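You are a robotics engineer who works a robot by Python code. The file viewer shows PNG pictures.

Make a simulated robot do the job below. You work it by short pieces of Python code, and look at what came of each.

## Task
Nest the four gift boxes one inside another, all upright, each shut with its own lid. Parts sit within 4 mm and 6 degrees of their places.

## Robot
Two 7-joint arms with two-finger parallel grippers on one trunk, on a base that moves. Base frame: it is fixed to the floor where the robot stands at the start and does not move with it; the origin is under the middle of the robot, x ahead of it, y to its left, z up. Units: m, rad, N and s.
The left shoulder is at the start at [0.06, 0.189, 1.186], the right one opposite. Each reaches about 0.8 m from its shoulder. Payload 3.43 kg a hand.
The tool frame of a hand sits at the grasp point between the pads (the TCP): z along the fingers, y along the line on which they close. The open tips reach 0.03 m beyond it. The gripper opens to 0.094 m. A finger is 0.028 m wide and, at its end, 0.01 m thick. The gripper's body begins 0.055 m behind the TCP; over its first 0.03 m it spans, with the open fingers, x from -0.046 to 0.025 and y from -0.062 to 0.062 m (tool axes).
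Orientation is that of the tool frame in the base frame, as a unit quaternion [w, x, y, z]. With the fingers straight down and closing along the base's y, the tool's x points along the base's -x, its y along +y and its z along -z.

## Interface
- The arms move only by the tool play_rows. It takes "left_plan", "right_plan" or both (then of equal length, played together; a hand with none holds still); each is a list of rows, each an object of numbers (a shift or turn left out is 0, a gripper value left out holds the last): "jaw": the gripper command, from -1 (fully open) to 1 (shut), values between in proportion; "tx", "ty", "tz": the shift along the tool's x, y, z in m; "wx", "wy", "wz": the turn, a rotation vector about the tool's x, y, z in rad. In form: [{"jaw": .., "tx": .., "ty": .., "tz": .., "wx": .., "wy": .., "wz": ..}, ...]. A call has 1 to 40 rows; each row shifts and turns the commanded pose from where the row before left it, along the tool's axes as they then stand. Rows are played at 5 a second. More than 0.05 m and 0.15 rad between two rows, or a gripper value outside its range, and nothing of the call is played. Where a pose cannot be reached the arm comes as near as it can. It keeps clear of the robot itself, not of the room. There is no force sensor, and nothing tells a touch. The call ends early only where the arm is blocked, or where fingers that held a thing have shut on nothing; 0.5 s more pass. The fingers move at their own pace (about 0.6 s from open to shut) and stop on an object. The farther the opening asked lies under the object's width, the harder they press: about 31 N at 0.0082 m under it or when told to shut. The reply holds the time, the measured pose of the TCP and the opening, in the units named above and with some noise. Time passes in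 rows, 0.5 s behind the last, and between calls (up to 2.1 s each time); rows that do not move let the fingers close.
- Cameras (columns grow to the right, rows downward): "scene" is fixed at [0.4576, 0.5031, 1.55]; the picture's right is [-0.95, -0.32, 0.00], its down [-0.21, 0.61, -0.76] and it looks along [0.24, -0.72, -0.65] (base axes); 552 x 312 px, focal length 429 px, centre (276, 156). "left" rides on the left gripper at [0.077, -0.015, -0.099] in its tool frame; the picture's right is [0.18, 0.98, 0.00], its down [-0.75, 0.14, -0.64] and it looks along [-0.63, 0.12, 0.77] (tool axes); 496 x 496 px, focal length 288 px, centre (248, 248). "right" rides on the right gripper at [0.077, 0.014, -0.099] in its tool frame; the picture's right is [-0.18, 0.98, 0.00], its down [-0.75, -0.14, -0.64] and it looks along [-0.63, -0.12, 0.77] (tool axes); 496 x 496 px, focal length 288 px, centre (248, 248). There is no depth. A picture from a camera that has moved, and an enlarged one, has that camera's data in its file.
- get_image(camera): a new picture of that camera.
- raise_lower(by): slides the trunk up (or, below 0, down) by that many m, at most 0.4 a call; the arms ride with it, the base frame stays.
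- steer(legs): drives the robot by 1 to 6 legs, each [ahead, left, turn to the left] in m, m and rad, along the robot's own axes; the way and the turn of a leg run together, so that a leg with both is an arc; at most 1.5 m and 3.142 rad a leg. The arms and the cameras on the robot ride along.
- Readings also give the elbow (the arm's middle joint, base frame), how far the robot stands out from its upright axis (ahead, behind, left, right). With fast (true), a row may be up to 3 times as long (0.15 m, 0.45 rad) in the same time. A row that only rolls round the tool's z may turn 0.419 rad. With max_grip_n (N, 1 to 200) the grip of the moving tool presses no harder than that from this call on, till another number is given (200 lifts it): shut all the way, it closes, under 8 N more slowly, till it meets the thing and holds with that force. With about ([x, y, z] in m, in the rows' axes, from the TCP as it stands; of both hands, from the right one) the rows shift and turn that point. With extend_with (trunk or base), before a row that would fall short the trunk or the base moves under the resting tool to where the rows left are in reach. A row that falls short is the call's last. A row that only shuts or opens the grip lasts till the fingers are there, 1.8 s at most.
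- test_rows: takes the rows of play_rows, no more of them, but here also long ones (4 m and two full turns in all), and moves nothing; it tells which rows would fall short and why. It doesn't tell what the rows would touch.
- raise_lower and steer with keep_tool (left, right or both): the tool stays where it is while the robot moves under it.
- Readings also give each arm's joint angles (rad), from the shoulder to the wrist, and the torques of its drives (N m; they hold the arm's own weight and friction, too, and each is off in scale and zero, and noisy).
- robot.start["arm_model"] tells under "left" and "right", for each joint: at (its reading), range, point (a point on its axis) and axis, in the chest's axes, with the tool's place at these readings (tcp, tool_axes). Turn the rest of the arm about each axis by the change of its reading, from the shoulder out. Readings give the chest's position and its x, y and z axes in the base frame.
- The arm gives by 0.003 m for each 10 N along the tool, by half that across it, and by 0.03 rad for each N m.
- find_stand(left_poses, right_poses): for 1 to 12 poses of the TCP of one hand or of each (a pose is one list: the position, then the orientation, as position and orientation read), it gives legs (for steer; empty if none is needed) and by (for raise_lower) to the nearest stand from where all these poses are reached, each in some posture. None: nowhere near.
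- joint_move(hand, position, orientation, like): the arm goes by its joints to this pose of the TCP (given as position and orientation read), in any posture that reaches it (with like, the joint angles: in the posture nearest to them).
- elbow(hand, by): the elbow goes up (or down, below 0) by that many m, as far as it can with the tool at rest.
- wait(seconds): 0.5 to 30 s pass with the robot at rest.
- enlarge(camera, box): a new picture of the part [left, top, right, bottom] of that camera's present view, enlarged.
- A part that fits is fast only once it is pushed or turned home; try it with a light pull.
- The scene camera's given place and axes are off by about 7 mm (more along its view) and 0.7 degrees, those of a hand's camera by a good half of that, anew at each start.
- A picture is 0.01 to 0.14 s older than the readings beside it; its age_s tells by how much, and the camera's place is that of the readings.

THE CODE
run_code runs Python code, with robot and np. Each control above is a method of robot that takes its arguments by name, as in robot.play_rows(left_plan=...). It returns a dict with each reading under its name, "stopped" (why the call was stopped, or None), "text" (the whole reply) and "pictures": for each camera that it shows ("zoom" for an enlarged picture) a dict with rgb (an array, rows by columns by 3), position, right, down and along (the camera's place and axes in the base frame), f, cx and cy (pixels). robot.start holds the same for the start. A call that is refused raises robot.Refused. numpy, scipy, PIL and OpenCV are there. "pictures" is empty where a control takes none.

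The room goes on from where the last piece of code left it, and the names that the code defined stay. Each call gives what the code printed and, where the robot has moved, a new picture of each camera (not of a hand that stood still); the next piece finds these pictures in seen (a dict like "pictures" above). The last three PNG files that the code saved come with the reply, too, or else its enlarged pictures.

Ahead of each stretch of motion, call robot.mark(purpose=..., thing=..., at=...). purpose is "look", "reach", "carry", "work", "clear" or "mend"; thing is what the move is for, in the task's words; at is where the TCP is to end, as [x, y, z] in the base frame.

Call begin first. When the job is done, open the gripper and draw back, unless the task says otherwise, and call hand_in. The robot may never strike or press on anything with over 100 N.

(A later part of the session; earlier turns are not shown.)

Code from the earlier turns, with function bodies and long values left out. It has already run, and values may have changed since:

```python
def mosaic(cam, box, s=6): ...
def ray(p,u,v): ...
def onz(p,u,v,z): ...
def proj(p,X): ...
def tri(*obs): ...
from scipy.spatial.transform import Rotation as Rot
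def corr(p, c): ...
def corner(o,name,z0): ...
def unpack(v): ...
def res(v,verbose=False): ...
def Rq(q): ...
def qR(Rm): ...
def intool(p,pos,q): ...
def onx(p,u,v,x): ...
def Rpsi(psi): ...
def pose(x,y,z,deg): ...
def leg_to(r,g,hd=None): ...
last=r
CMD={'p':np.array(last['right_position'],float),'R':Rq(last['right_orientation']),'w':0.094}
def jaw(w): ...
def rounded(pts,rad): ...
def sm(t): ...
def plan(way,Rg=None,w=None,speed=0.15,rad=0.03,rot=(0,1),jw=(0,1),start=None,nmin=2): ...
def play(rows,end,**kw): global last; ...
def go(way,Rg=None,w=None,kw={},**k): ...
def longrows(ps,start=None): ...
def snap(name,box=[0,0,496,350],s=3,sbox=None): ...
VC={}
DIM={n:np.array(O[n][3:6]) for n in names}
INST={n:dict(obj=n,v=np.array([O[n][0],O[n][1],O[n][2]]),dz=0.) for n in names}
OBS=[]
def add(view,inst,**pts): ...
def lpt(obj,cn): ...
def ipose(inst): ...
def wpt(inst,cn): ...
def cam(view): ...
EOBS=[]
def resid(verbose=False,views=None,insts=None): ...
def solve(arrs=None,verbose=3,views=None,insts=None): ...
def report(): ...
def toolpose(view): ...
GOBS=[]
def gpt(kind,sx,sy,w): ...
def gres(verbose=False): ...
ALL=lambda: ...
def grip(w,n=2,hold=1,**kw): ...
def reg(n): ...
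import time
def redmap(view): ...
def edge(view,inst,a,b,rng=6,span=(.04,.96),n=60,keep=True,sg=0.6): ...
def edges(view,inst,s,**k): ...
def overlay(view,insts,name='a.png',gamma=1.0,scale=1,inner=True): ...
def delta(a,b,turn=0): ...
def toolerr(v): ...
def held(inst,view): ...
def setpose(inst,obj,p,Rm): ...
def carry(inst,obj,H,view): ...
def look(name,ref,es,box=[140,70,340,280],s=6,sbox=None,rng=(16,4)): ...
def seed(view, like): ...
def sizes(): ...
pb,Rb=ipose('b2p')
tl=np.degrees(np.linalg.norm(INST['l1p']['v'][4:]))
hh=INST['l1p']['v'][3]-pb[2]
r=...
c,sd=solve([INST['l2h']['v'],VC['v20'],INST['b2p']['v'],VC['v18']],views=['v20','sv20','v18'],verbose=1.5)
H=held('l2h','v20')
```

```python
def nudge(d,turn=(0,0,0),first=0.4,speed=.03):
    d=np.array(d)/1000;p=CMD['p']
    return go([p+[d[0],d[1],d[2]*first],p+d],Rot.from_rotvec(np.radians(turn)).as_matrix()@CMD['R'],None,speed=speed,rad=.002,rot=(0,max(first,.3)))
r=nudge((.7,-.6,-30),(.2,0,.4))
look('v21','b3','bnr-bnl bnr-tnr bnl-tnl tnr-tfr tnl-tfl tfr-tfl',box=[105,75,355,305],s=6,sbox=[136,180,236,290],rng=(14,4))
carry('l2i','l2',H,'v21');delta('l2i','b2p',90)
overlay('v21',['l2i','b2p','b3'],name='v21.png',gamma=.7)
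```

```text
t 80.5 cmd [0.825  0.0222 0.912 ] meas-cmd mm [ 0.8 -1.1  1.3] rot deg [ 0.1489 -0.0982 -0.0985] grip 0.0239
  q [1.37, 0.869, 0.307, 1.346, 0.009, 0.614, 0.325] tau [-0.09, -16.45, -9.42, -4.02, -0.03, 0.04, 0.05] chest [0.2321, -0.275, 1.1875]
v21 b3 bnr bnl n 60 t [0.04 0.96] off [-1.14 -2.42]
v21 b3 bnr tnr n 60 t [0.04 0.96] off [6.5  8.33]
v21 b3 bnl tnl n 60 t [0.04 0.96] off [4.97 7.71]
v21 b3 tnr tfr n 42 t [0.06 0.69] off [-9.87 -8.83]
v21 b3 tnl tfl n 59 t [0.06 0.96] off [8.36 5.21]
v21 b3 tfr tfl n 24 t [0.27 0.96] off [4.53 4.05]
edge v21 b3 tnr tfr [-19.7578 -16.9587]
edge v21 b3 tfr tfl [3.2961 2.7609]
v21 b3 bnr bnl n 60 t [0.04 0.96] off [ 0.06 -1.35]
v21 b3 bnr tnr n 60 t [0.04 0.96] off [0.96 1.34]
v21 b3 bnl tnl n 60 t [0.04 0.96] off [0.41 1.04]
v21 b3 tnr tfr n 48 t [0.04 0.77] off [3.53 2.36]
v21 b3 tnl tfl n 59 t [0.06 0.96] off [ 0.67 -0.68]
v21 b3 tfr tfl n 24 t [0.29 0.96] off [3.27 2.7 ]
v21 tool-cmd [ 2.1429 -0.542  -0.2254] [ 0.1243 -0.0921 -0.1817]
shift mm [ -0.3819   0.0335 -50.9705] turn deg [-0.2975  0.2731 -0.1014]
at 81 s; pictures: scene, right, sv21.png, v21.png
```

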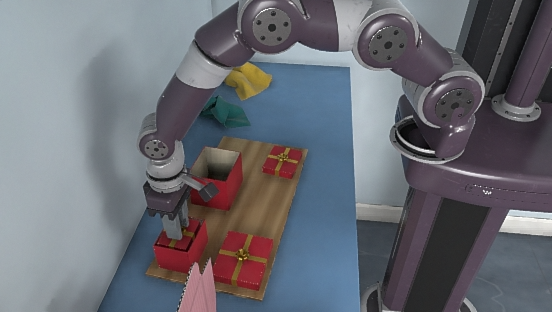

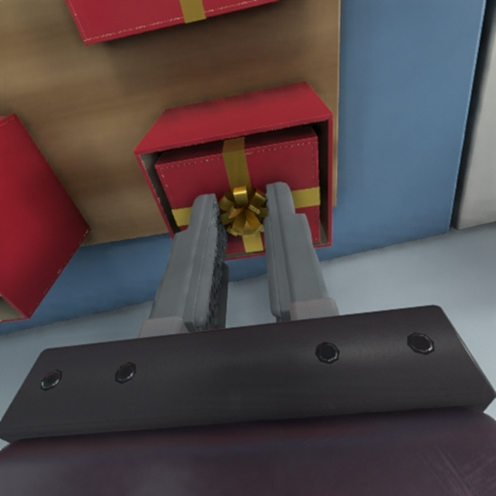

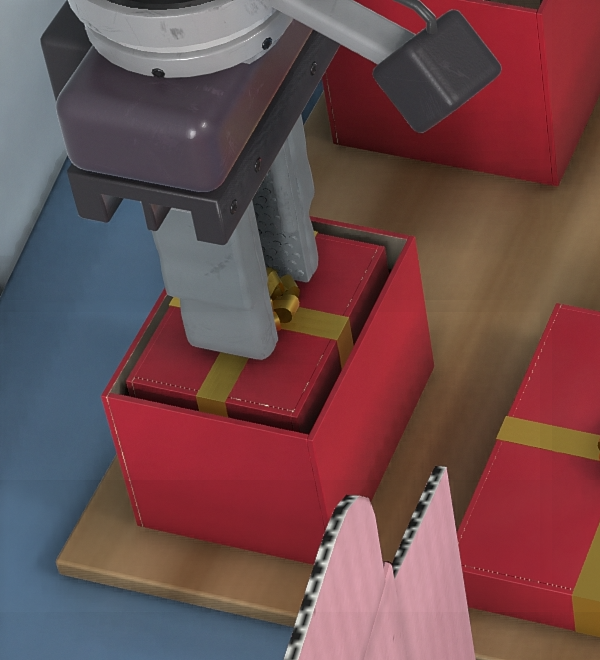

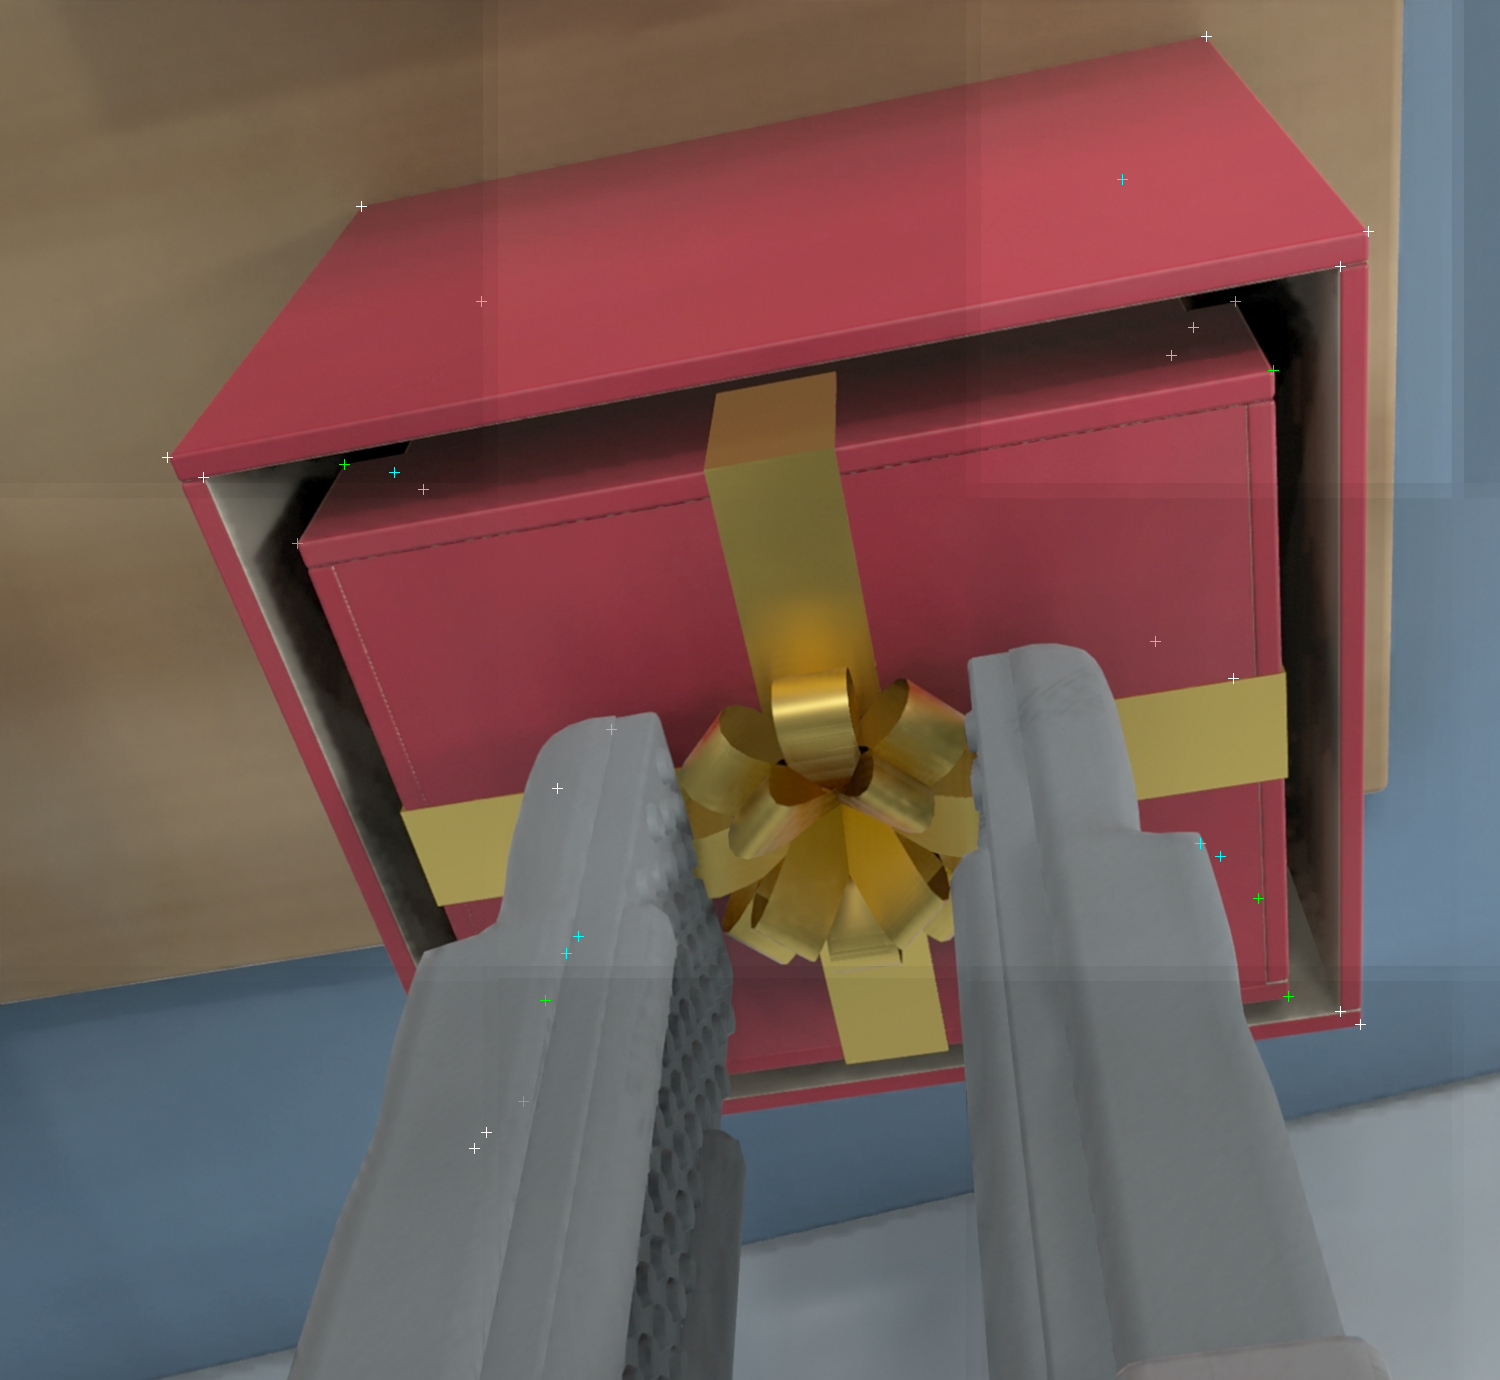

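```python
robot.mark(purpose='work',thing='lid of the second box',at=[0.8246,0.0222,0.891])
t0_=np.array(last['right_joint torques'])
r=nudge((-.4,0,-7),first=.25,speed=.012)
dt=np.array(r['right_joint torques'])-t0_;print(dt)
if dt[1]+dt[2]+dt[3]<2.0:
    r=nudge((0,0,-14.2),speed=.015)
snap('v22',box=[85,85,365,315],s=5,sbox=[136,180,236,290]);reg('v22')
p,Rt=toolpose('v21');seed('v22',(p+[-.0004,0,max(-.0175,CMD['p'][2]-.912)],Rt))
for rg in (12,4):
    edges('v22','b3','bnr-bnl bnr-tnr bnl-tnl inr-inl' if rg>5 else 'bnr-bnl bnr-tnr bnl-tnl tnr-tfr tnl-tfl tfr-tfl inr-inl',rng=rg);solve([VC['v22']],views=['v22'])
toolerr('v22');carry('l2i','l2',H,'v22');delta('l2i','b2p',90);delta('l2i','b3')
print('home would be',-(DIM['b2'][2]+.002-DIM['l2'][2])*1000)
overlay('v22',['l2i','b2p','b3'],name='v22.png',gamma=.7)
```

```text
t 81.4 cmd [0.8246 0.0222 0.905 ] meas-cmd mm [ 1.8 -1.5  0.4] rot deg [ 0.1489 -0.0982 -0.0985] grip 0.0239
  q [1.368, 0.885, 0.311, 1.339, 0.009, 0.602, 0.325] tau [0.16, -16.29, -9.2, -4.0, -0.01, -0.08, 0.07] chest [0.232, -0.2749, 1.1875]
[ 0.25  0.16  0.22  0.02  0.02 -0.12  0.02]
t 82.9 cmd [0.8246 0.0222 0.8908] meas-cmd mm [ 1.9 -1.4  4.1] rot deg [-0.0744 -0.2236 -0.2132] grip 0.0239
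  q [1.367, 0.915, 0.314, 1.318, 0.002, 0.593, 0.332] tau [0.11, -11.71, -6.88, -3.41, -0.13, -0.37, 0.08] chest [0.2305, -0.275, 1.1873]
v22 b3 bnr bnl n 60 t [0.04 0.96] off [0.22 0.96]
v22 b3 bnr tnr n 60 t [0.04 0.96] off [-2.35 -1.35]
v22 b3 bnl tnl n 60 t [0.04 0.96] off [0.77 4.27]
v22 b3 inr inl n 45 t [0.04 0.96] off [-1.    0.76]
v22 b3 bnr bnl n 60 t [0.04 0.96] off [ 0.04 -0.16]
v22 b3 bnr tnr n 60 t [0.04 0.96] off [-0.05  0.04]
v22 b3 bnl tnl n 60 t [0.04 0.96] off [ 0.04 -0.01]
v22 b3 tnr tfr n 49 t [0.04 0.79] off [0.61 0.68]
v22 b3 tnl tfl n 60 t [0.04 0.96] off [-0.82 -0.9 ]
v22 b3 tfr tfl n 21 t [0.32 0.96] off [2.27 2.25]
v22 b3 inr inl n 53 t [0.04 0.96] off [0.02 0.11]
v22 tool-cmd [ 1.9198 -0.3265  3.9608] [-0.1318 -0.0921 -0.1754]
shift mm [  0.2416   0.032  -33.9558] turn deg [-0.0413  0.2725 -0.1082]
shift mm [ -0.875   -0.2679 -36.7799] turn deg [-0.1679  0.368   0.0125]
home would be -33.49413680319182
at 83 s; pictures: scene, right, sv22.png, v22.png
```

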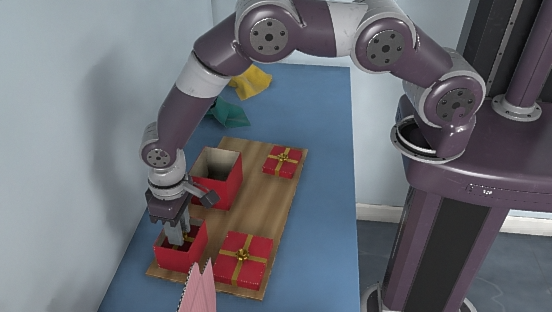

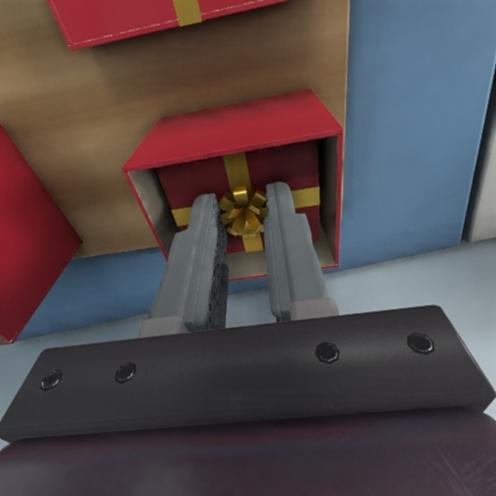

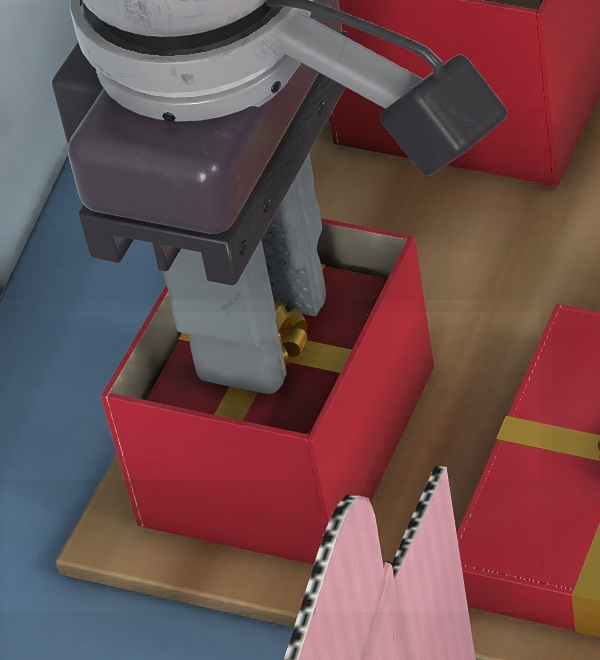

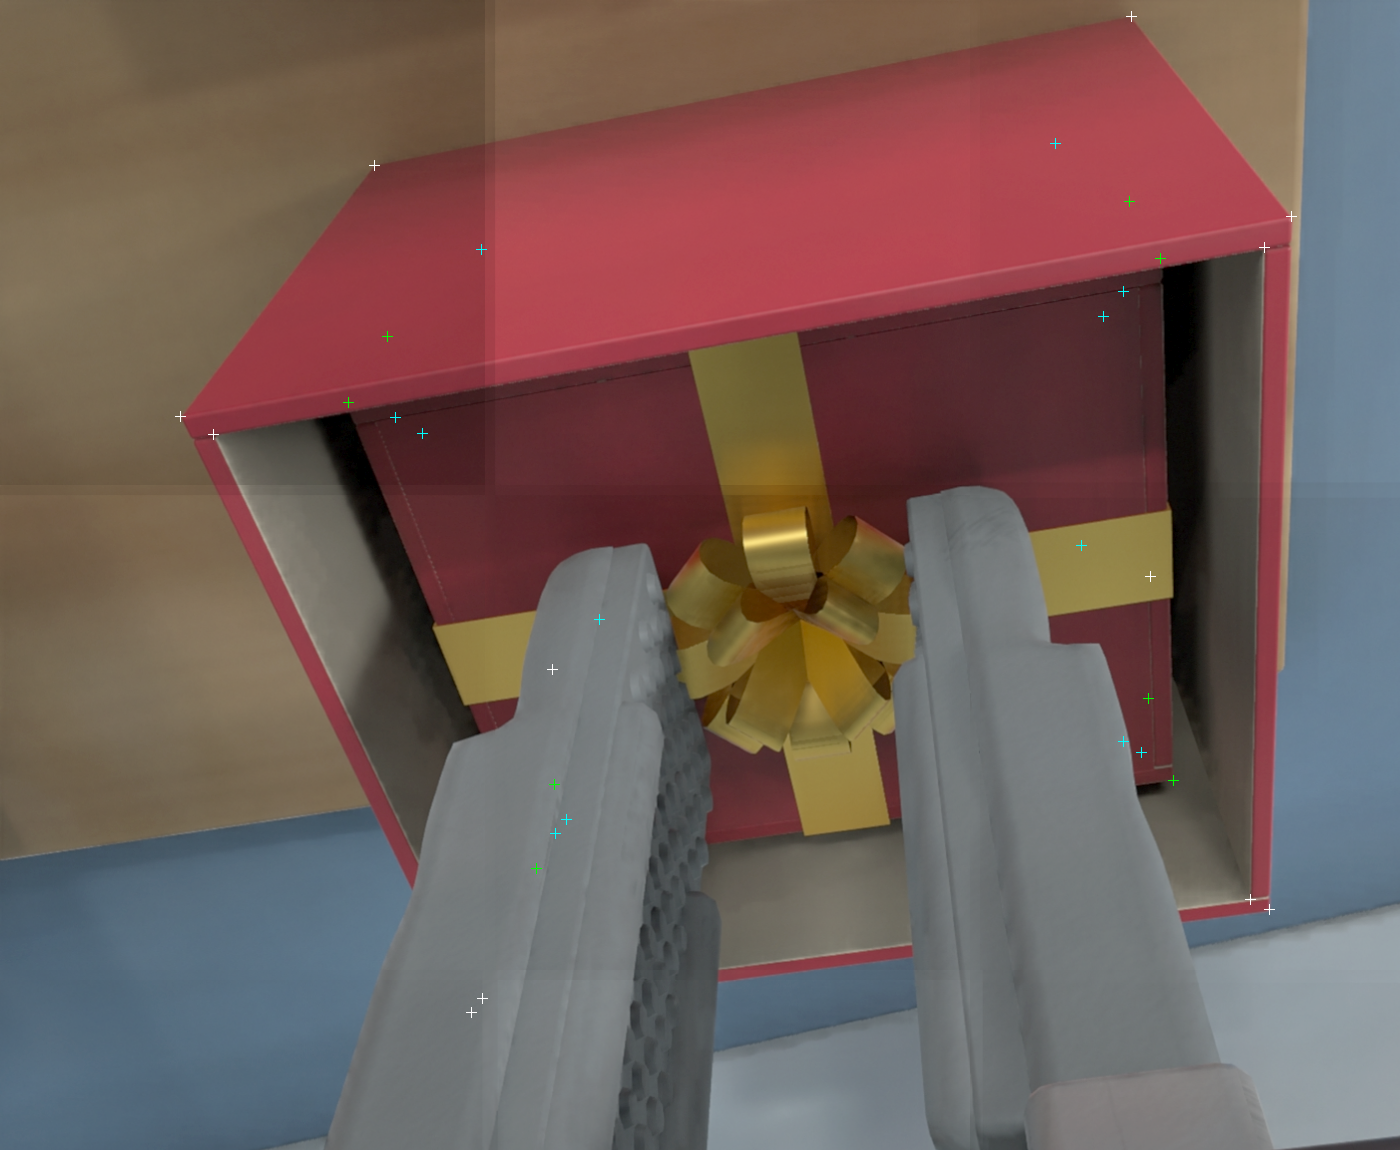

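```python
INST['l2p']=INST.pop('l2i')
robot.mark(purpose='reach',thing='third gift box',at=[0.8232,0.0224,0.895])
r1,e1=plan([(.8246,.0222,.8945)],None,None,nmin=2)
r2,e2=plan([(.8243,.0222,.8948)],None,.045,nmin=2,start=e1)
r3,e3=plan([(.8233,.0224,.895)],5.4,.061,nmin=2,start=e2)
r4,e4=plan([(.8232,.0224,.8951)],None,None,nmin=2,start=e3)
r5,e5=plan([(.8232,.0224,.8952)],None,.0715,nmin=1,start=e4)
r=play(r1+r2+r3+r4+r5,e5)
snap('v23',box=[85,85,365,315],s=5,sbox=[136,180,236,290]);reg('v23')
```

```text
t 89.6 cmd [0.8232 0.0224 0.8952] meas-cmd mm [ 0.6 -1.5 -0.2] rot deg [-0.0108  0.2289 -0.2417] grip 0.0665
  q [1.365, 0.906, 0.318, 1.326, 0.002, 0.592, 0.342] tau [0.17, -16.12, -9.05, -3.86, -0.01, 0.0, 0.03] chest [0.2315, -0.2743, 1.1868]
at 90 s; pictures: scene, right, v23.png, sv23.png
```

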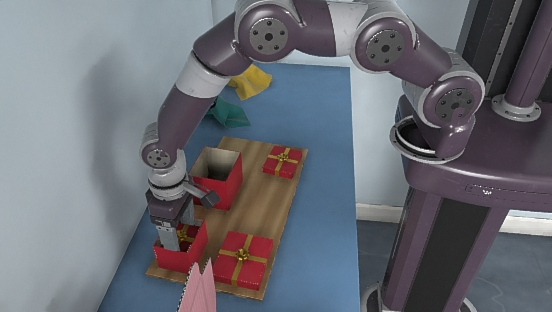

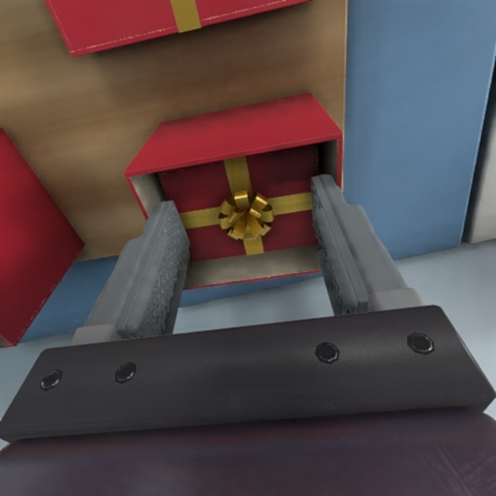

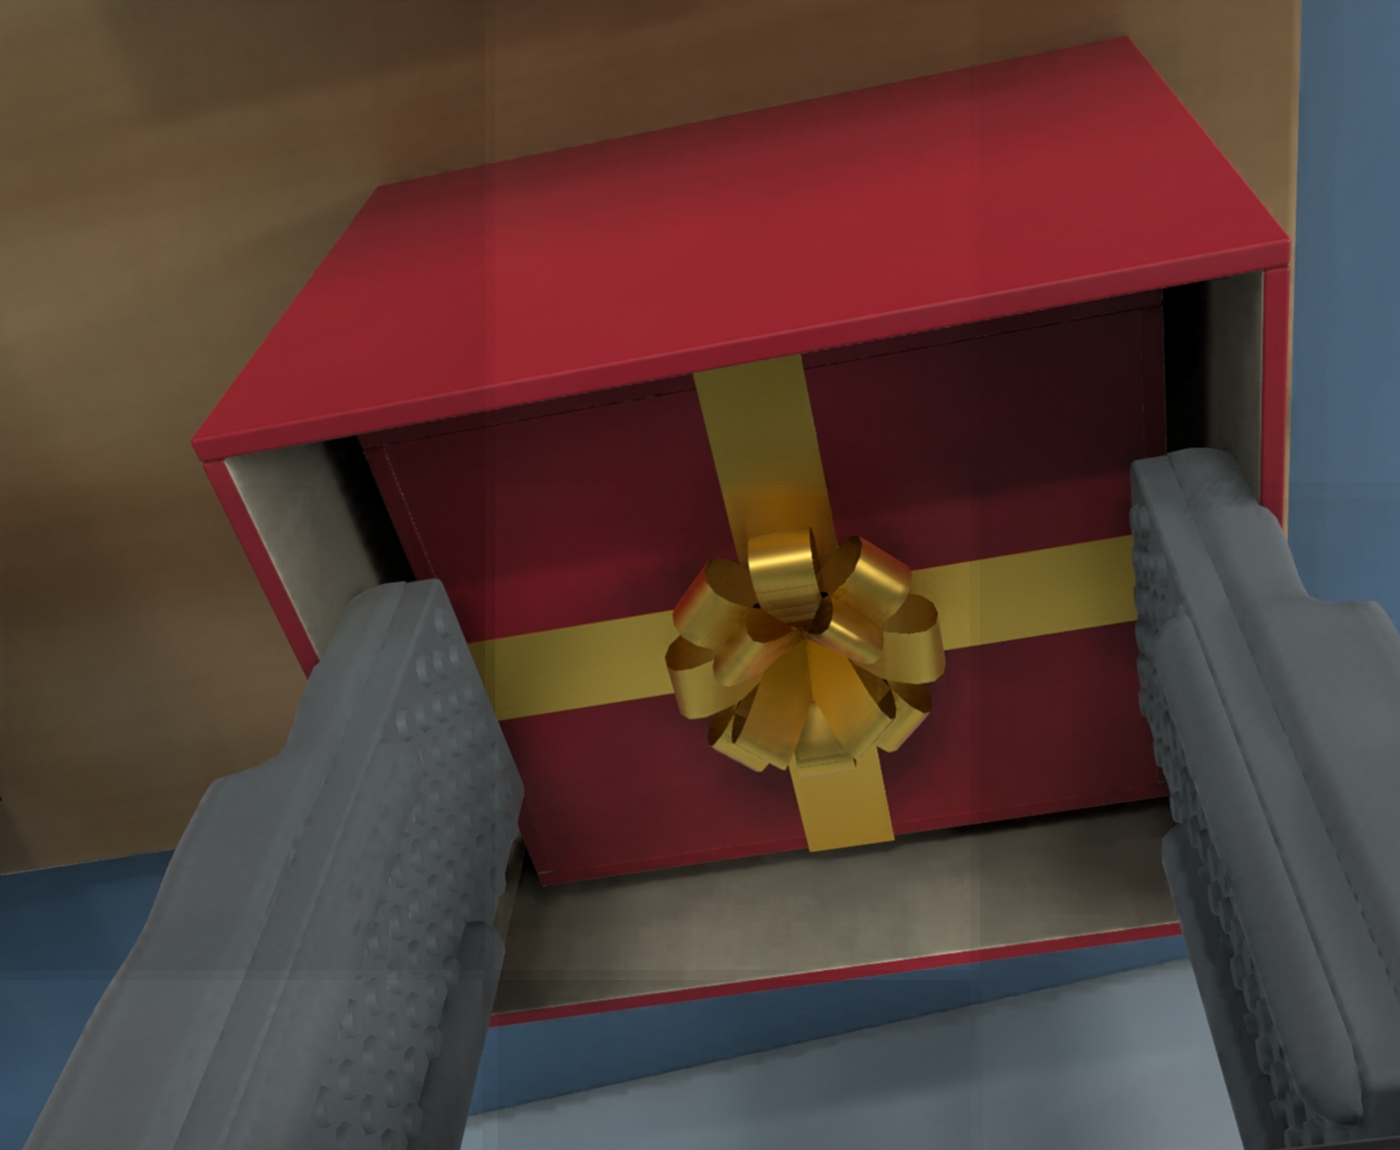

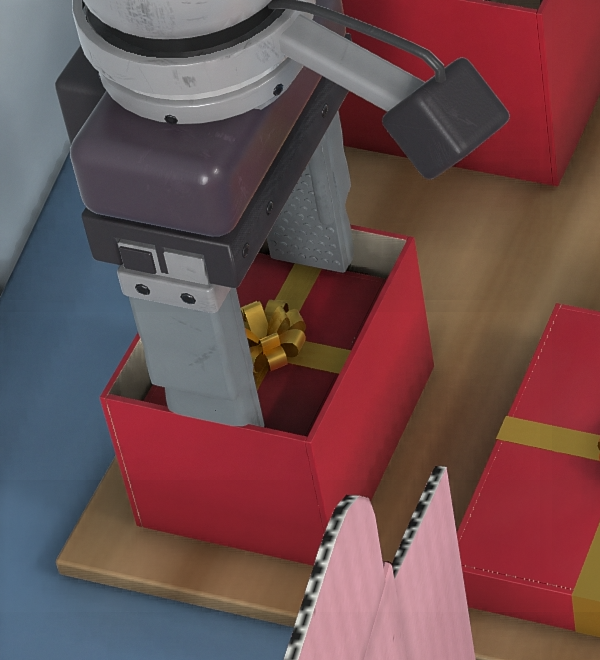

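```python
H3=held('b3','v23')
robot.mark(purpose='carry',thing='third gift box',at=[0.8375,-0.1731,0.898])
rows,end=plan([(.8232,.0224,1.008),(.8365,-.1727,1.004)],5.3,None,speed=.075,rad=.05,rot=(.4,1))
t=robot.test_rows(right_plan=rows)['text'];print(len(rows),t)
if t.startswith('every'):
    r=play(rows,end)
    m=snap('v24',box=[95,40,375,320],s=5,sbox=[160,90,270,220]);reg('v24')
```

```text
20 every row is in reach
t 94.6 cmd [ 0.8365 -0.1727  1.004 ] meas-cmd mm [ 3.1 -2.   1. ] rot deg [-0.0106  0.2289 -0.1417] grip 0.0665
  q [1.798, 0.583, 0.311, 1.532, 0.0, 0.716, -0.089] tau [-0.15, -14.81, -9.5, -4.35, -0.02, 0.06, 0.07] chest [0.2311, -0.2748, 1.1884]
at 95 s; pictures: scene, right, v24.png, sv24.png
```

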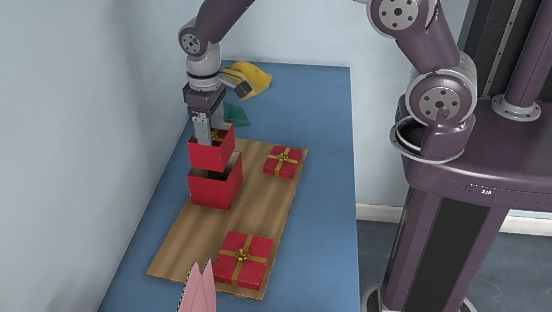

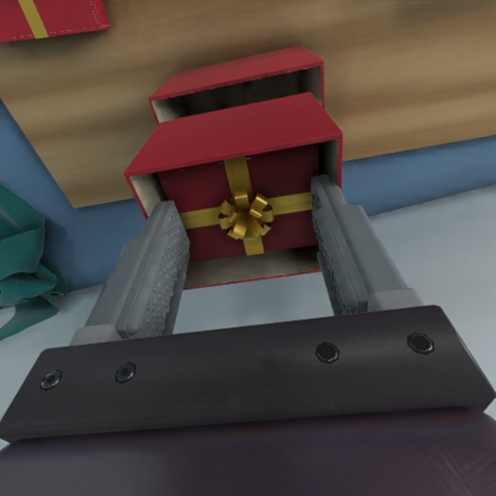

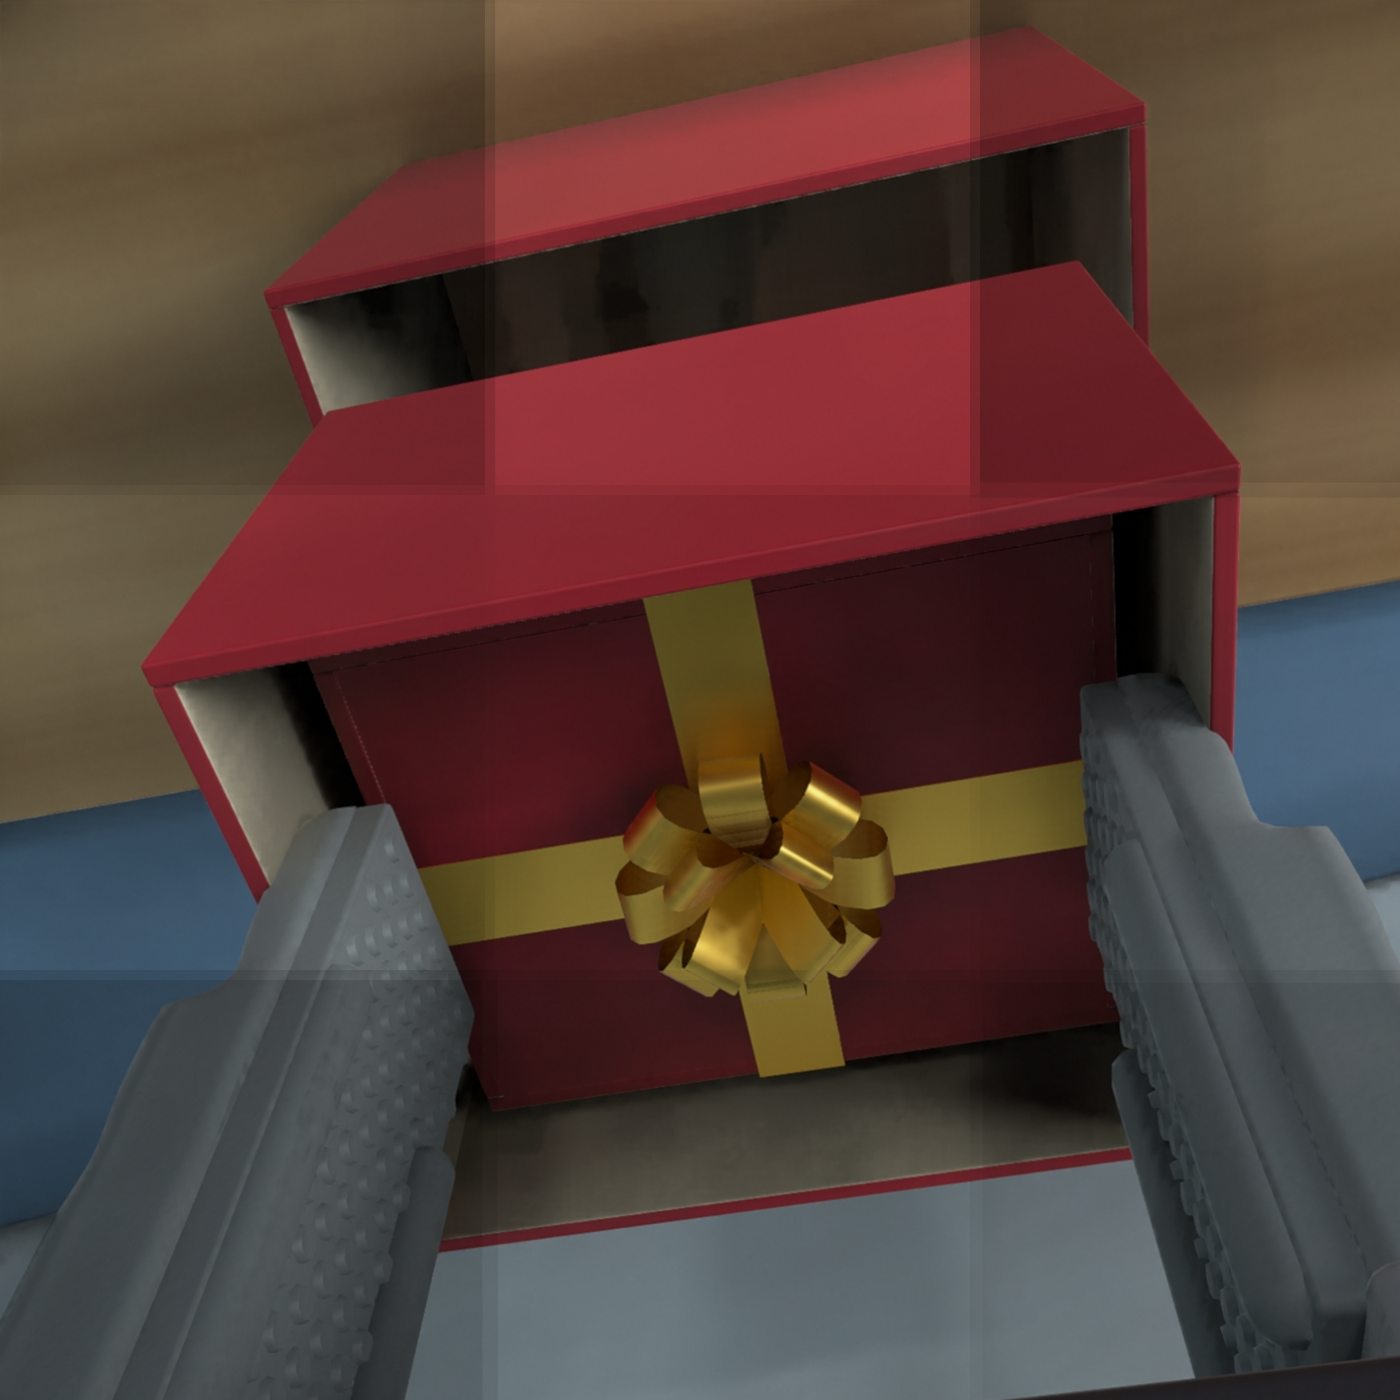

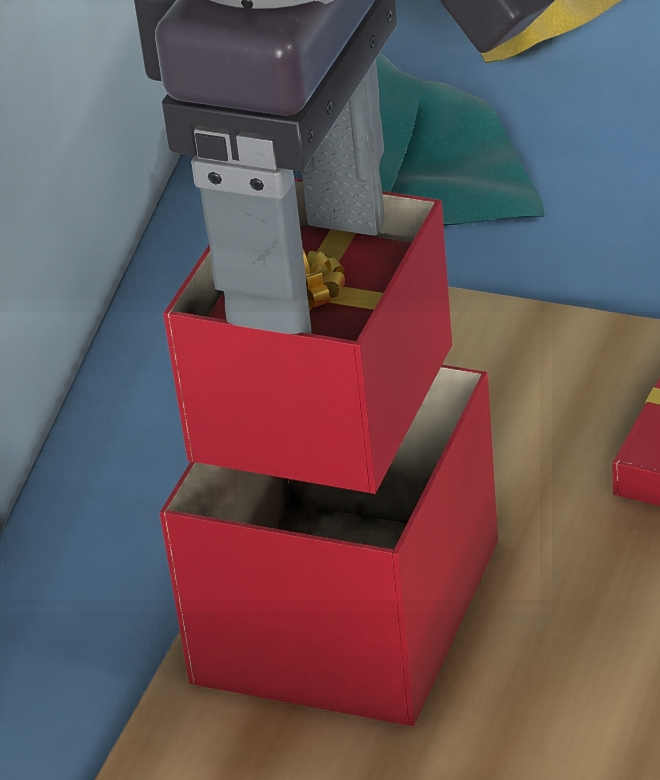

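```python
carry('b3h','b3',H3,'v24')
add('v24','b4',tnr=(264,294),tnl=(1145,103),bnr=(404,166),bnl=(1030,26),inr=(284,306),inl=(1129,127))
add('v24','b3h',tnr=(141,665),tnl=(1240,464),bnr=(327,412),bnl=(1079,260),inr=(173,684),inl=(1214,496))
add('sv24','b3h',tfl=(164,313),tnl=(359,344),tnr=(442,200),bfl=(188,461),bnl=(375,493),bnr=(452,344))
for k,sx,sy,uv in [('bo',1,1,(311.5,136)),('bi',1,1,(330,107.5)),('bi',1,-1,(373.5,42)),('bo',1,-1,(390.5,16))]: GOBS.append(('sv24','v24',k,sx,sy,.0665,uv))
OBS[:]=[o for o in OBS if (o[0],o[1],o[2]) not in [('S0','b4','bnr'),('sv20','l2h','bnl'),('v2','b1a','ifl')]]
solve([VC['v24'],INST['b3h']['v']],views=['v24','sv24'])
edges('v24','b4','bnr-bnl bnr-tnr bnl-tnl inr-inl',rng=5);edges('v24','b4','tnr-tfr tnl-tfl inr-ifr inl-ifl',rng=5,span=(.03,.18))
edges('v24','b3h','bnr-bnl bnr-tnr bnl-tnl tfr-tfl ifr-ifl inr-inl',rng=5);edges('v24','b3h','tnr-tfr tnl-tfl inr-ifr inl-ifl',rng=5,span=(.04,.28))
edges('S0','b4','bfl-bnl bfl-tfl tfl-tfr bnl-bnr',rng=4)
arrs=[a for a in ALL() if a is not INST['l2p']['v']]
t0=time.time();c,sd=solve(arrs,verbose=3.5);print(c,time.time()-t0);report();delta('b3h','b4');toolerr('v24');H3=held('b3h','v24')
```

```text
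v24 b4 bnr bnl n 60 t [0.04 0.96] off [-0.6  -0.77]
v24 b4 bnr tnr n 60 t [0.04 0.96] off [0.15 0.62]
v24 b4 bnl tnl n 60 t [0.04 0.96] off [ 0.09 -1.09]
v24 b4 inr inl n 60 t [0.04 0.96] off [-1.26 -1.51]
v24 b4 tnr tfr n 60 t [0.03 0.18] off [-0.64 -0.44]
v24 b4 tnl tfl n 60 t [0.03 0.18] off [-0.47 -0.6 ]
v24 b4 inr ifr n 60 t [0.03 0.18] off [-0.09  0.01]
v24 b4 inl ifl n 60 t [0.03 0.18] off [-0.25 -0.39]
v24 b3h bnr bnl n 60 t [0.04 0.96] off [-0.54 -1.08]
v24 b3h bnr tnr n 58 t [0.07 0.96] off [0.2  0.41]
v24 b3h bnl tnl n 53 t [0.04 0.96] off [-0.17 -0.77]
v24 b3h tfr tfl n 55 t [0.04 0.88] off [2.   1.67]
v24 b3h ifr ifl n 56 t [0.04 0.9 ] off [2.62 2.47]
v24 b3h inr inl n 39 t [0.04 0.96] off [-0.64 -0.68]
v24 b3h tnr tfr n 60 t [0.04 0.28] off [0.32 0.79]
v24 b3h tnl tfl n 59 t [0.04 0.28] off [-0.86 -1.16]
v24 b3h inr ifr n 60 t [0.04 0.28] off [0.94 1.01]
v24 b3h inl ifl n 60 t [0.04 0.28] off [-0.71 -0.77]
S0 b4 bfl bnl n 60 t [0.04 0.96] off [0.19 0.21]
S0 b4 bfl tfl n 60 t [0.04 0.96] off [-0.95 -1.07]
S0 b4 tfl tfr n 60 t [0.04 0.96] off [-0.42 -0.91]
S0 b4 bnl bnr n 60 t [0.04 0.96] off [0.45 0.04]
S0 l2 tnl [-2.6116  2.7738]
sv6 b1h tnr [-3.8653  0.3892]
232.6630792101832 28.576186656951904
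{'S': array([ 0.0024, -0.0035,  0.0063,  0.0139, -0.0065, -0.0108]), 'R': array([ 0.0007, -0.0031,  0.0002,  0.0012,  0.0048,  0.0007]), 'L': array([-0.0005,  0.0002, -0.0052, -0.0007,  0.001 ,  0.0008])} {'z0': array([0.8098]), 'wall': array([0.0019])}
b4 [ 93.5571 109.7879  91.9877]
b3 [73.6457 89.6516 69.9283]
b2 [69.7449 53.704  47.8271]
b1 [33.625  49.7518 26.4337]
l3 [79.7478 95.6022 18.3871]
l2 [59.6167 75.7086 16.4515]
l4 [ 99.6242 115.7879  19.8374]
bd [245.5056 479.0805  -6.936 ]
l1 [55.8142 39.7108 14.5623]
b4 [ 0.8376 -0.1729  0.0908] 5.2
b3 [0.8247 0.0218 0.0909] 5.21
b2 [ 0.8592 -0.3167  0.0898] 5.14
b1 [ 0.7157 -0.2265  0.0857] 4.91
l3 [ 0.7208 -0.3234  0.0056] 0.32
l2 [ 0.6989 -0.1304  0.0915] 5.25
l4 [0.699  0.0001 0.0929] 5.32
bd [ 0.7755 -0.1584  0.0911] 5.22
l1 [ 0.8554 -0.0687 -0.0141] -0.81
b1a [ 0.7438 -0.2384  0.0795] 4.55
b1g [ 0.7436 -0.2379  0.0775] 4.44
b1h [ 0.8596 -0.3181 -1.4821  0.8758  0.0074 -0.0017] -84.92
b1p [ 0.8588 -0.3169 -1.4948] -85.64
l1h [ 0.8585 -0.3166  0.0723  0.8688 -0.0021 -0.0005] 4.15
b2h [ 0.8261  0.0212 -1.4816  0.8965 -0.0053  0.0046] -84.89
b2p [ 0.8258  0.0221 -1.482   0.8128  0.0024 -0.0027] -84.91
l1p [ 0.8248  0.0217 -1.4925  0.8296 -0.0013 -0.0068] -85.51
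l2h [ 0.8249  0.0228  0.0803  0.8945 -0.0038 -0.0029] 4.6
l2p [ 0.8255  0.022   0.0895  0.8469  0.0029 -0.0064] 5.13
b3h [ 0.8387 -0.1743  0.0865  0.9197 -0.0071 -0.0004] 4.96
shift mm [  -1.1122    1.3287 -109.8948] turn deg [0.4055 0.0254 0.2427]
v24 tool-cmd [ 2.1433 -1.1616  0.6069] [-0.0313  0.0625 -0.2555]
at 95 s; pictures: none, as the robot has not moved
```

```python
robot.mark(purpose='carry',thing='third gift box',at=[0.8354,-0.1719,0.8965])
r=nudge((-1.1,.8,-107.3),(.25,0,.2),first=.2,speed=.045)
look('v25','b4','bnr-bnl bnr-tnr bnl-tnl inr-inl',box=[45,60,400,345],s=4,sbox=[160,110,270,220],rng=(12,4))
edges('v25','b4','tnr-tfr tnl-tfl tfr-tfl',rng=4);solve([VC['v25']],views=['v25']);toolerr('v25')
carry('b3p','b3',H3,'v25');delta('b3p','b4')
overlay('v25',['b3p','b4'],name='v25.png',gamma=.7)
```

```text
t 97.2 cmd [ 0.8354 -0.1719  0.8967] meas-cmd mm [ 0.4 -2.2  1.6] rot deg [-0.0211  0.0106  0.0017] grip 0.0665
  q [1.798, 0.796, 0.4, 1.443, 0.007, 0.503, -0.101] tau [0.16, -14.15, -8.62, -3.52, 0.04, -0.01, 0.0] chest [0.231, -0.2748, 1.1884]
v25 b4 bnr bnl n 47 t [0.04 0.93] off [-12. -12.]
v25 b4 bnr tnr few
v25 b4 bnl tnl n 58 t [0.04 0.93] off [ -5.97 -11.08]
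v25 b4 inr inl n 15 t [0.16 0.84] off [ 1.94 -2.15]
v25 b4 bnr bnl n 60 t [0.04 0.96] off [-2.48 -2.49]
v25 b4 bnr tnr n 57 t [0.04 0.91] off [-4.53  0.81]
v25 b4 bnl tnl n 57 t [0.04 0.91] off [ 0.49 -0.26]
v25 b4 inr inl n 14 t [0.2  0.84] off [ 1.19 -0.37]
edge v25 b4 bnr bnl [-3.4914 -2.0056]
edge v25 b4 bnr tnr [-3.3905  0.4536]
v25 tool-cmd [ 1.3078 -0.912  -2.4163] [ 0.0432 -0.268  -0.1868]
v25 b4 tnr tfr few
v25 b4 tnl tfl few
v25 b4 tfr tfl few
edge v25 b4 bnr bnl [-3.4914 -2.0056]
edge v25 b4 bnr tnr [-3.3905  0.4536]
v25 tool-cmd [ 1.3078 -0.912  -2.4163] [ 0.0432 -0.268  -0.1868]
shift mm [ 0.3265 -0.1973  0.4289] turn deg [ 0.0812  0.3573 -0.0253]
at 97 s; pictures: scene, right, sv25.png, v25.png
```

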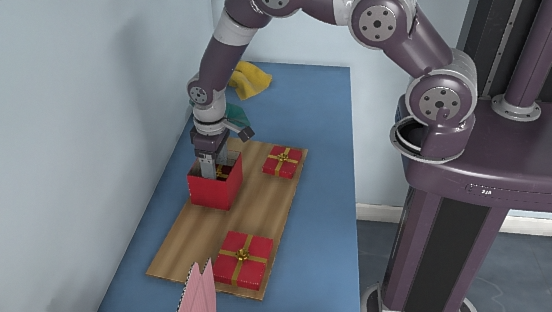

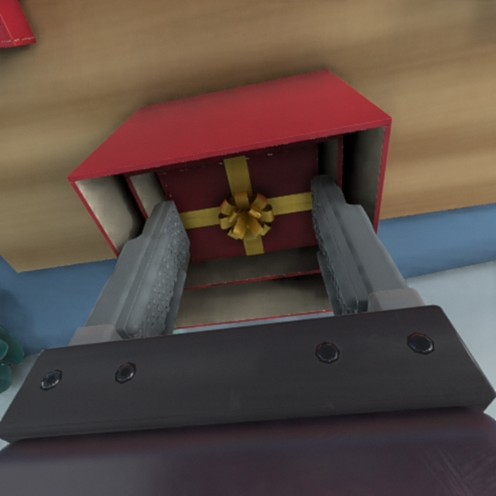

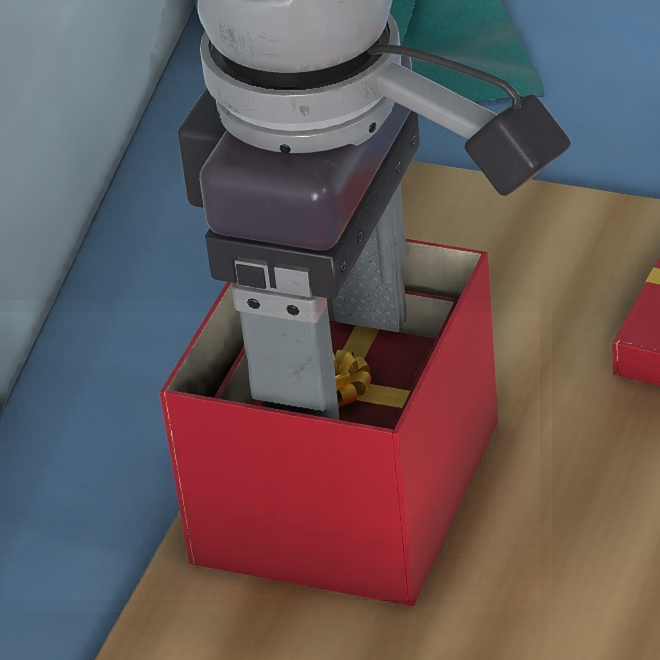

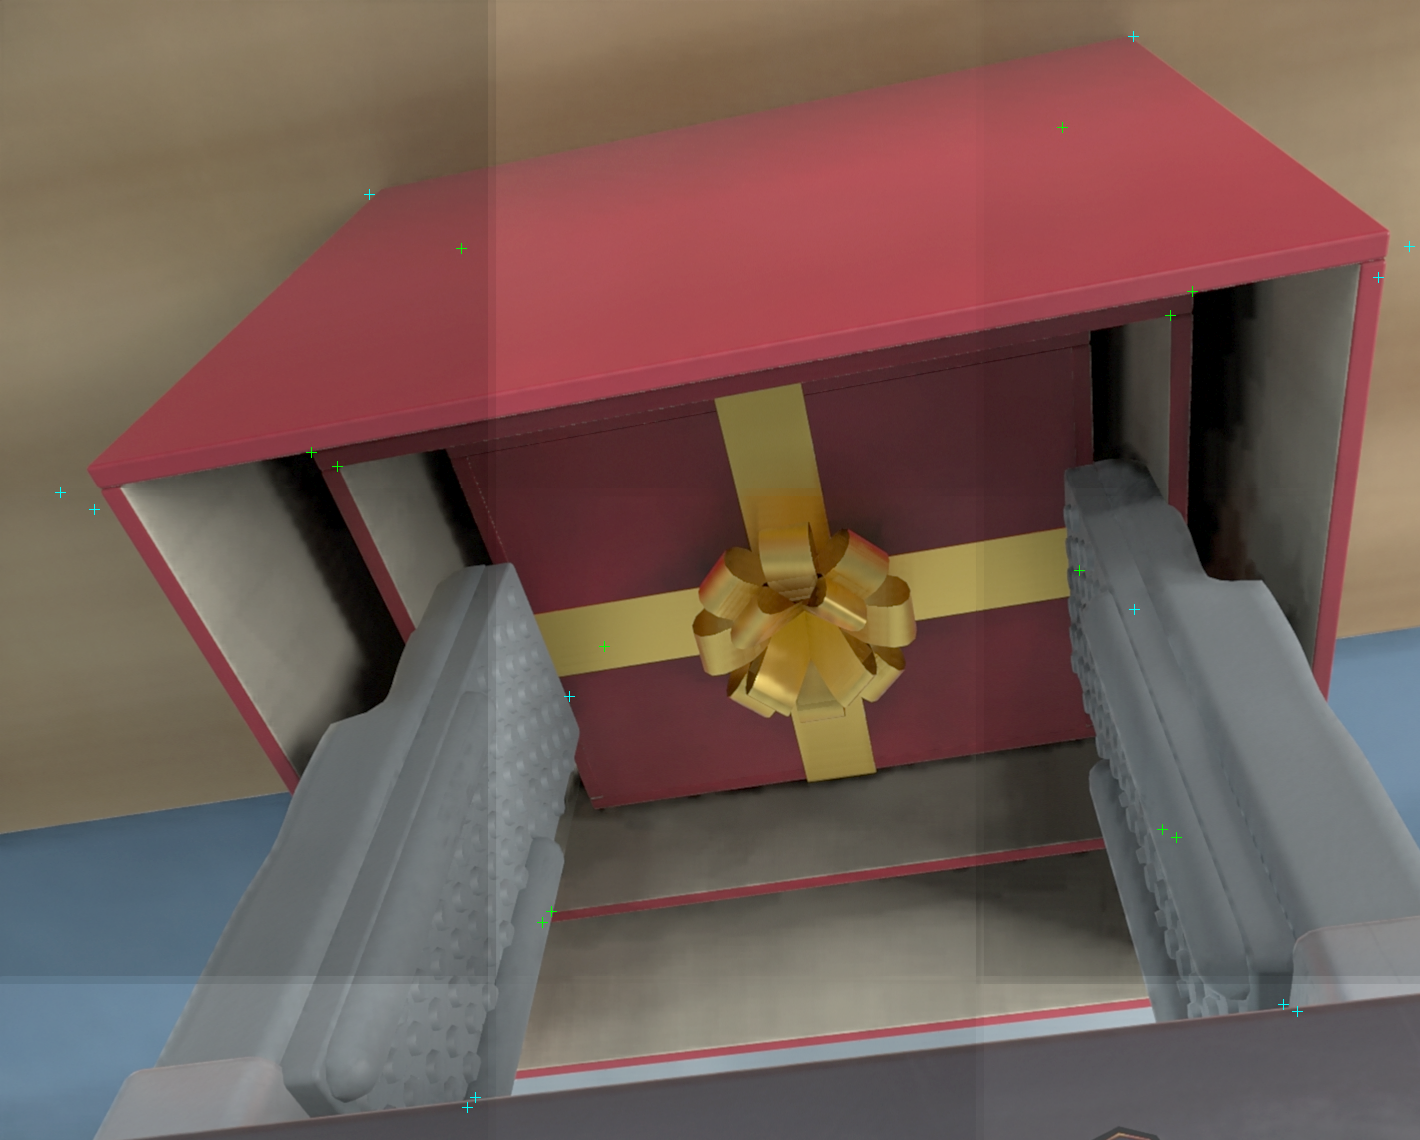

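```python
EOBS[:]=[e for e in EOBS if e[0]!='v25']
add('v25','b4',tnr=(87,468),bnr=(381,189),bnl=(1132,39),tnl=(1389,232),inr=(120,486),inl=(1360,264))
solve([VC['v25']],views=['v25'])
edges('v25','b4','bnr-bnl bnr-tnr bnl-tnl inr-inl tnr-tfr tnl-tfl tfr-tfl',rng=4);solve([VC['v25']],views=['v25']);toolerr('v25')
carry('b3p','b3',H3,'v25');delta('b3p','b4')
dd=ipose('b3p')[0]-ipose('b4')[0]
if np.hypot(*dd[:2])<0.002 and dd[2]<0.0035:
    robot.mark(purpose='clear',thing='third gift box',at=[0.8354,-0.1719,0.968])
    r1,e1=plan([CMD['p']+[0,0,.001]],None,.05,nmin=2)
    r=play(r1,e1)
    if r['right_grip_width']<0.06 and not r['stopped']:
        r=go([(.8354,-.1719,.968)],None,None,speed=.07)
        look('v26','b4','bnr-bnl bnr-tnr bnl-tnl inr-inl',box=[95,20,370,265],s=5,sbox=[160,120,270,220],rng=(14,4))
        edges('v26','b4','tnr-tfr tnl-tfl tfr-tfl ifr-ifl inr-ifr inl-ifl',rng=4);solve([VC['v26']],views=['v26']);toolerr('v26')
        for rg in (6,4):
            edges('v26','b3p','ifr-inr ifl-inl ifr-ifl inr-inl tfr-tfl tnr-tfr tfl-tnl',rng=rg);solve([INST['b3p']['v']],views=['v26'])
        delta('b3p','b4')
        overlay('v26',['b3p','b4'],name='v26.png',gamma=.7)
```

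```text
v25 b4 bnr bnl n 60 t [0.04 0.96] off [-0.5  -1.55]
v25 b4 bnr tnr n 60 t [0.04 0.96] off [0.56 0.91]
v25 b4 bnl tnl n 60 t [0.04 0.96] off [-1.03 -2.29]
v25 b4 inr inl n 20 t [0.04 0.96] off [-0.14 -2.01]
v25 b4 tnr tfr n 32 t [0.04 0.52] off [0.89 0.55]
v25 b4 tnl tfl n 38 t [0.04 0.62] off [-0.85 -1.22]
v25 b4 tfr tfl n 50 t [0.06 0.82] off [1.6  0.96]
v25 tool-cmd [ 1.2779 -0.9674  1.4982] [-0.1527  0.0202 -0.0812]
shift mm [ 0.7837  0.1474 -3.4841] turn deg [ 0.2765  0.0689 -0.1313]
t 98.2 cmd [ 0.8354 -0.1719  0.8977] meas-cmd mm [ 0.7 -1.1 -0.2] rot deg [ 0.1913  0.3651 -0.112 ] grip 0.0507
  q [1.798, 0.798, 0.396, 1.442, 0.01, 0.511, -0.106] tau [-0.02, -15.45, -8.48, -3.33, 0.01, 0.01, 0.06] chest [0.2312, -0.2748, 1.1884]
t 99.9 cmd [ 0.8354 -0.1719  0.968 ] meas-cmd mm [ 1.4 -0.5 -0.5] rot deg [ 0.1913  0.3651 -0.112 ] grip 0.0507
  q [1.794, 0.644, 0.353, 1.51, 0.009, 0.639, -0.101] tau [0.06, -14.07, -9.05, -4.32, 0.0, 0.05, 0.02] chest [0.2311, -0.2748, 1.1884]
v26 b4 bnr bnl n 60 t [0.04 0.96] off [-0.68  0.14]
v26 b4 bnr tnr n 60 t [0.04 0.96] off [-3.33 -4.06]
v26 b4 bnl tnl n 60 t [0.04 0.96] off [-4.32 -6.86]
v26 b4 inr inl n 60 t [0.04 0.96] off [-2.02 -0.97]
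v26 b4 bnr bnl n 60 t [0.04 0.96] off [-0.2  -0.06]
v26 b4 bnr tnr n 60 t [0.04 0.96] off [-0.11 -0.12]
v26 b4 bnl tnl n 60 t [0.04 0.96] off [ 0.17 -0.07]
v26 b4 inr inl n 60 t [0.04 0.96] off [-0.12  0.03]
v26 tool-cmd [1.7768 0.4141 0.2738] [ 0.0095  0.2688 -0.1364]
v26 b4 tnr tfr n 43 t [0.04 0.69] off [-0.32  0.02]
v26 b4 tnl tfl n 54 t [0.04 0.87] off [-1.13 -0.9 ]
v26 b4 tfr tfl n 42 t [0.13 0.77] off [1.76 1.74]
v26 b4 ifr ifl n 43 t [0.13 0.79] off [1.97 2.17]
v26 b4 inr ifr n 42 t [0.04 0.68] off [0.04 0.36]
v26 b4 inl ifl n 54 t [0.04 0.87] off [-0.77 -0.66]
v26 tool-cmd [ 1.8232  0.3605 -0.0081] [ 0.0081  0.295  -0.124 ]
v26 b3p ifr inr n 48 t [0.23 0.96] off [-1.24 -1.24]
v26 b3p ifl inl n 48 t [0.23 0.96] off [-2.37 -2.74]
v26 b3p ifr ifl n 54 t [0.04 0.87] off [-1.41 -0.07]
v26 b3p inr inl n 60 t [0.04 0.96] off [-1.17  0.01]
v26 b3p tfr tfl n 53 t [0.04 0.85] off [-1.61  0.19]
v26 b3p tnr tfr n 47 t [0.04 0.76] off [1.14 1.17]
v26 b3p tfl tnl n 48 t [0.23 0.96] off [-2.14 -2.92]
v26 b3p ifr inr n 48 t [0.23 0.96] off [-0.01  0.02]
v26 b3p ifl inl n 48 t [0.23 0.96] off [-0.03  0.01]
v26 b3p ifr ifl n 55 t [0.04 0.88] off [ 0.12 -0.21]
v26 b3p inr inl n 60 t [0.04 0.96] off [-0.08  0.07]
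v26 b3p tfr tfl n 53 t [0.04 0.85] off [-0.06  0.09]
v26 b3p tnr tfr n 47 t [0.04 0.76] off [-0.03  0.04]
v26 b3p tfl tnl n 47 t [0.24 0.96] off [ 0.14 -0.14]
shift mm [ 0.7039  0.0457 -3.2682] turn deg [-0.0714  0.1151 -0.1261]
at 100 s; pictures: scene, right, sv26.png, v26.png
```

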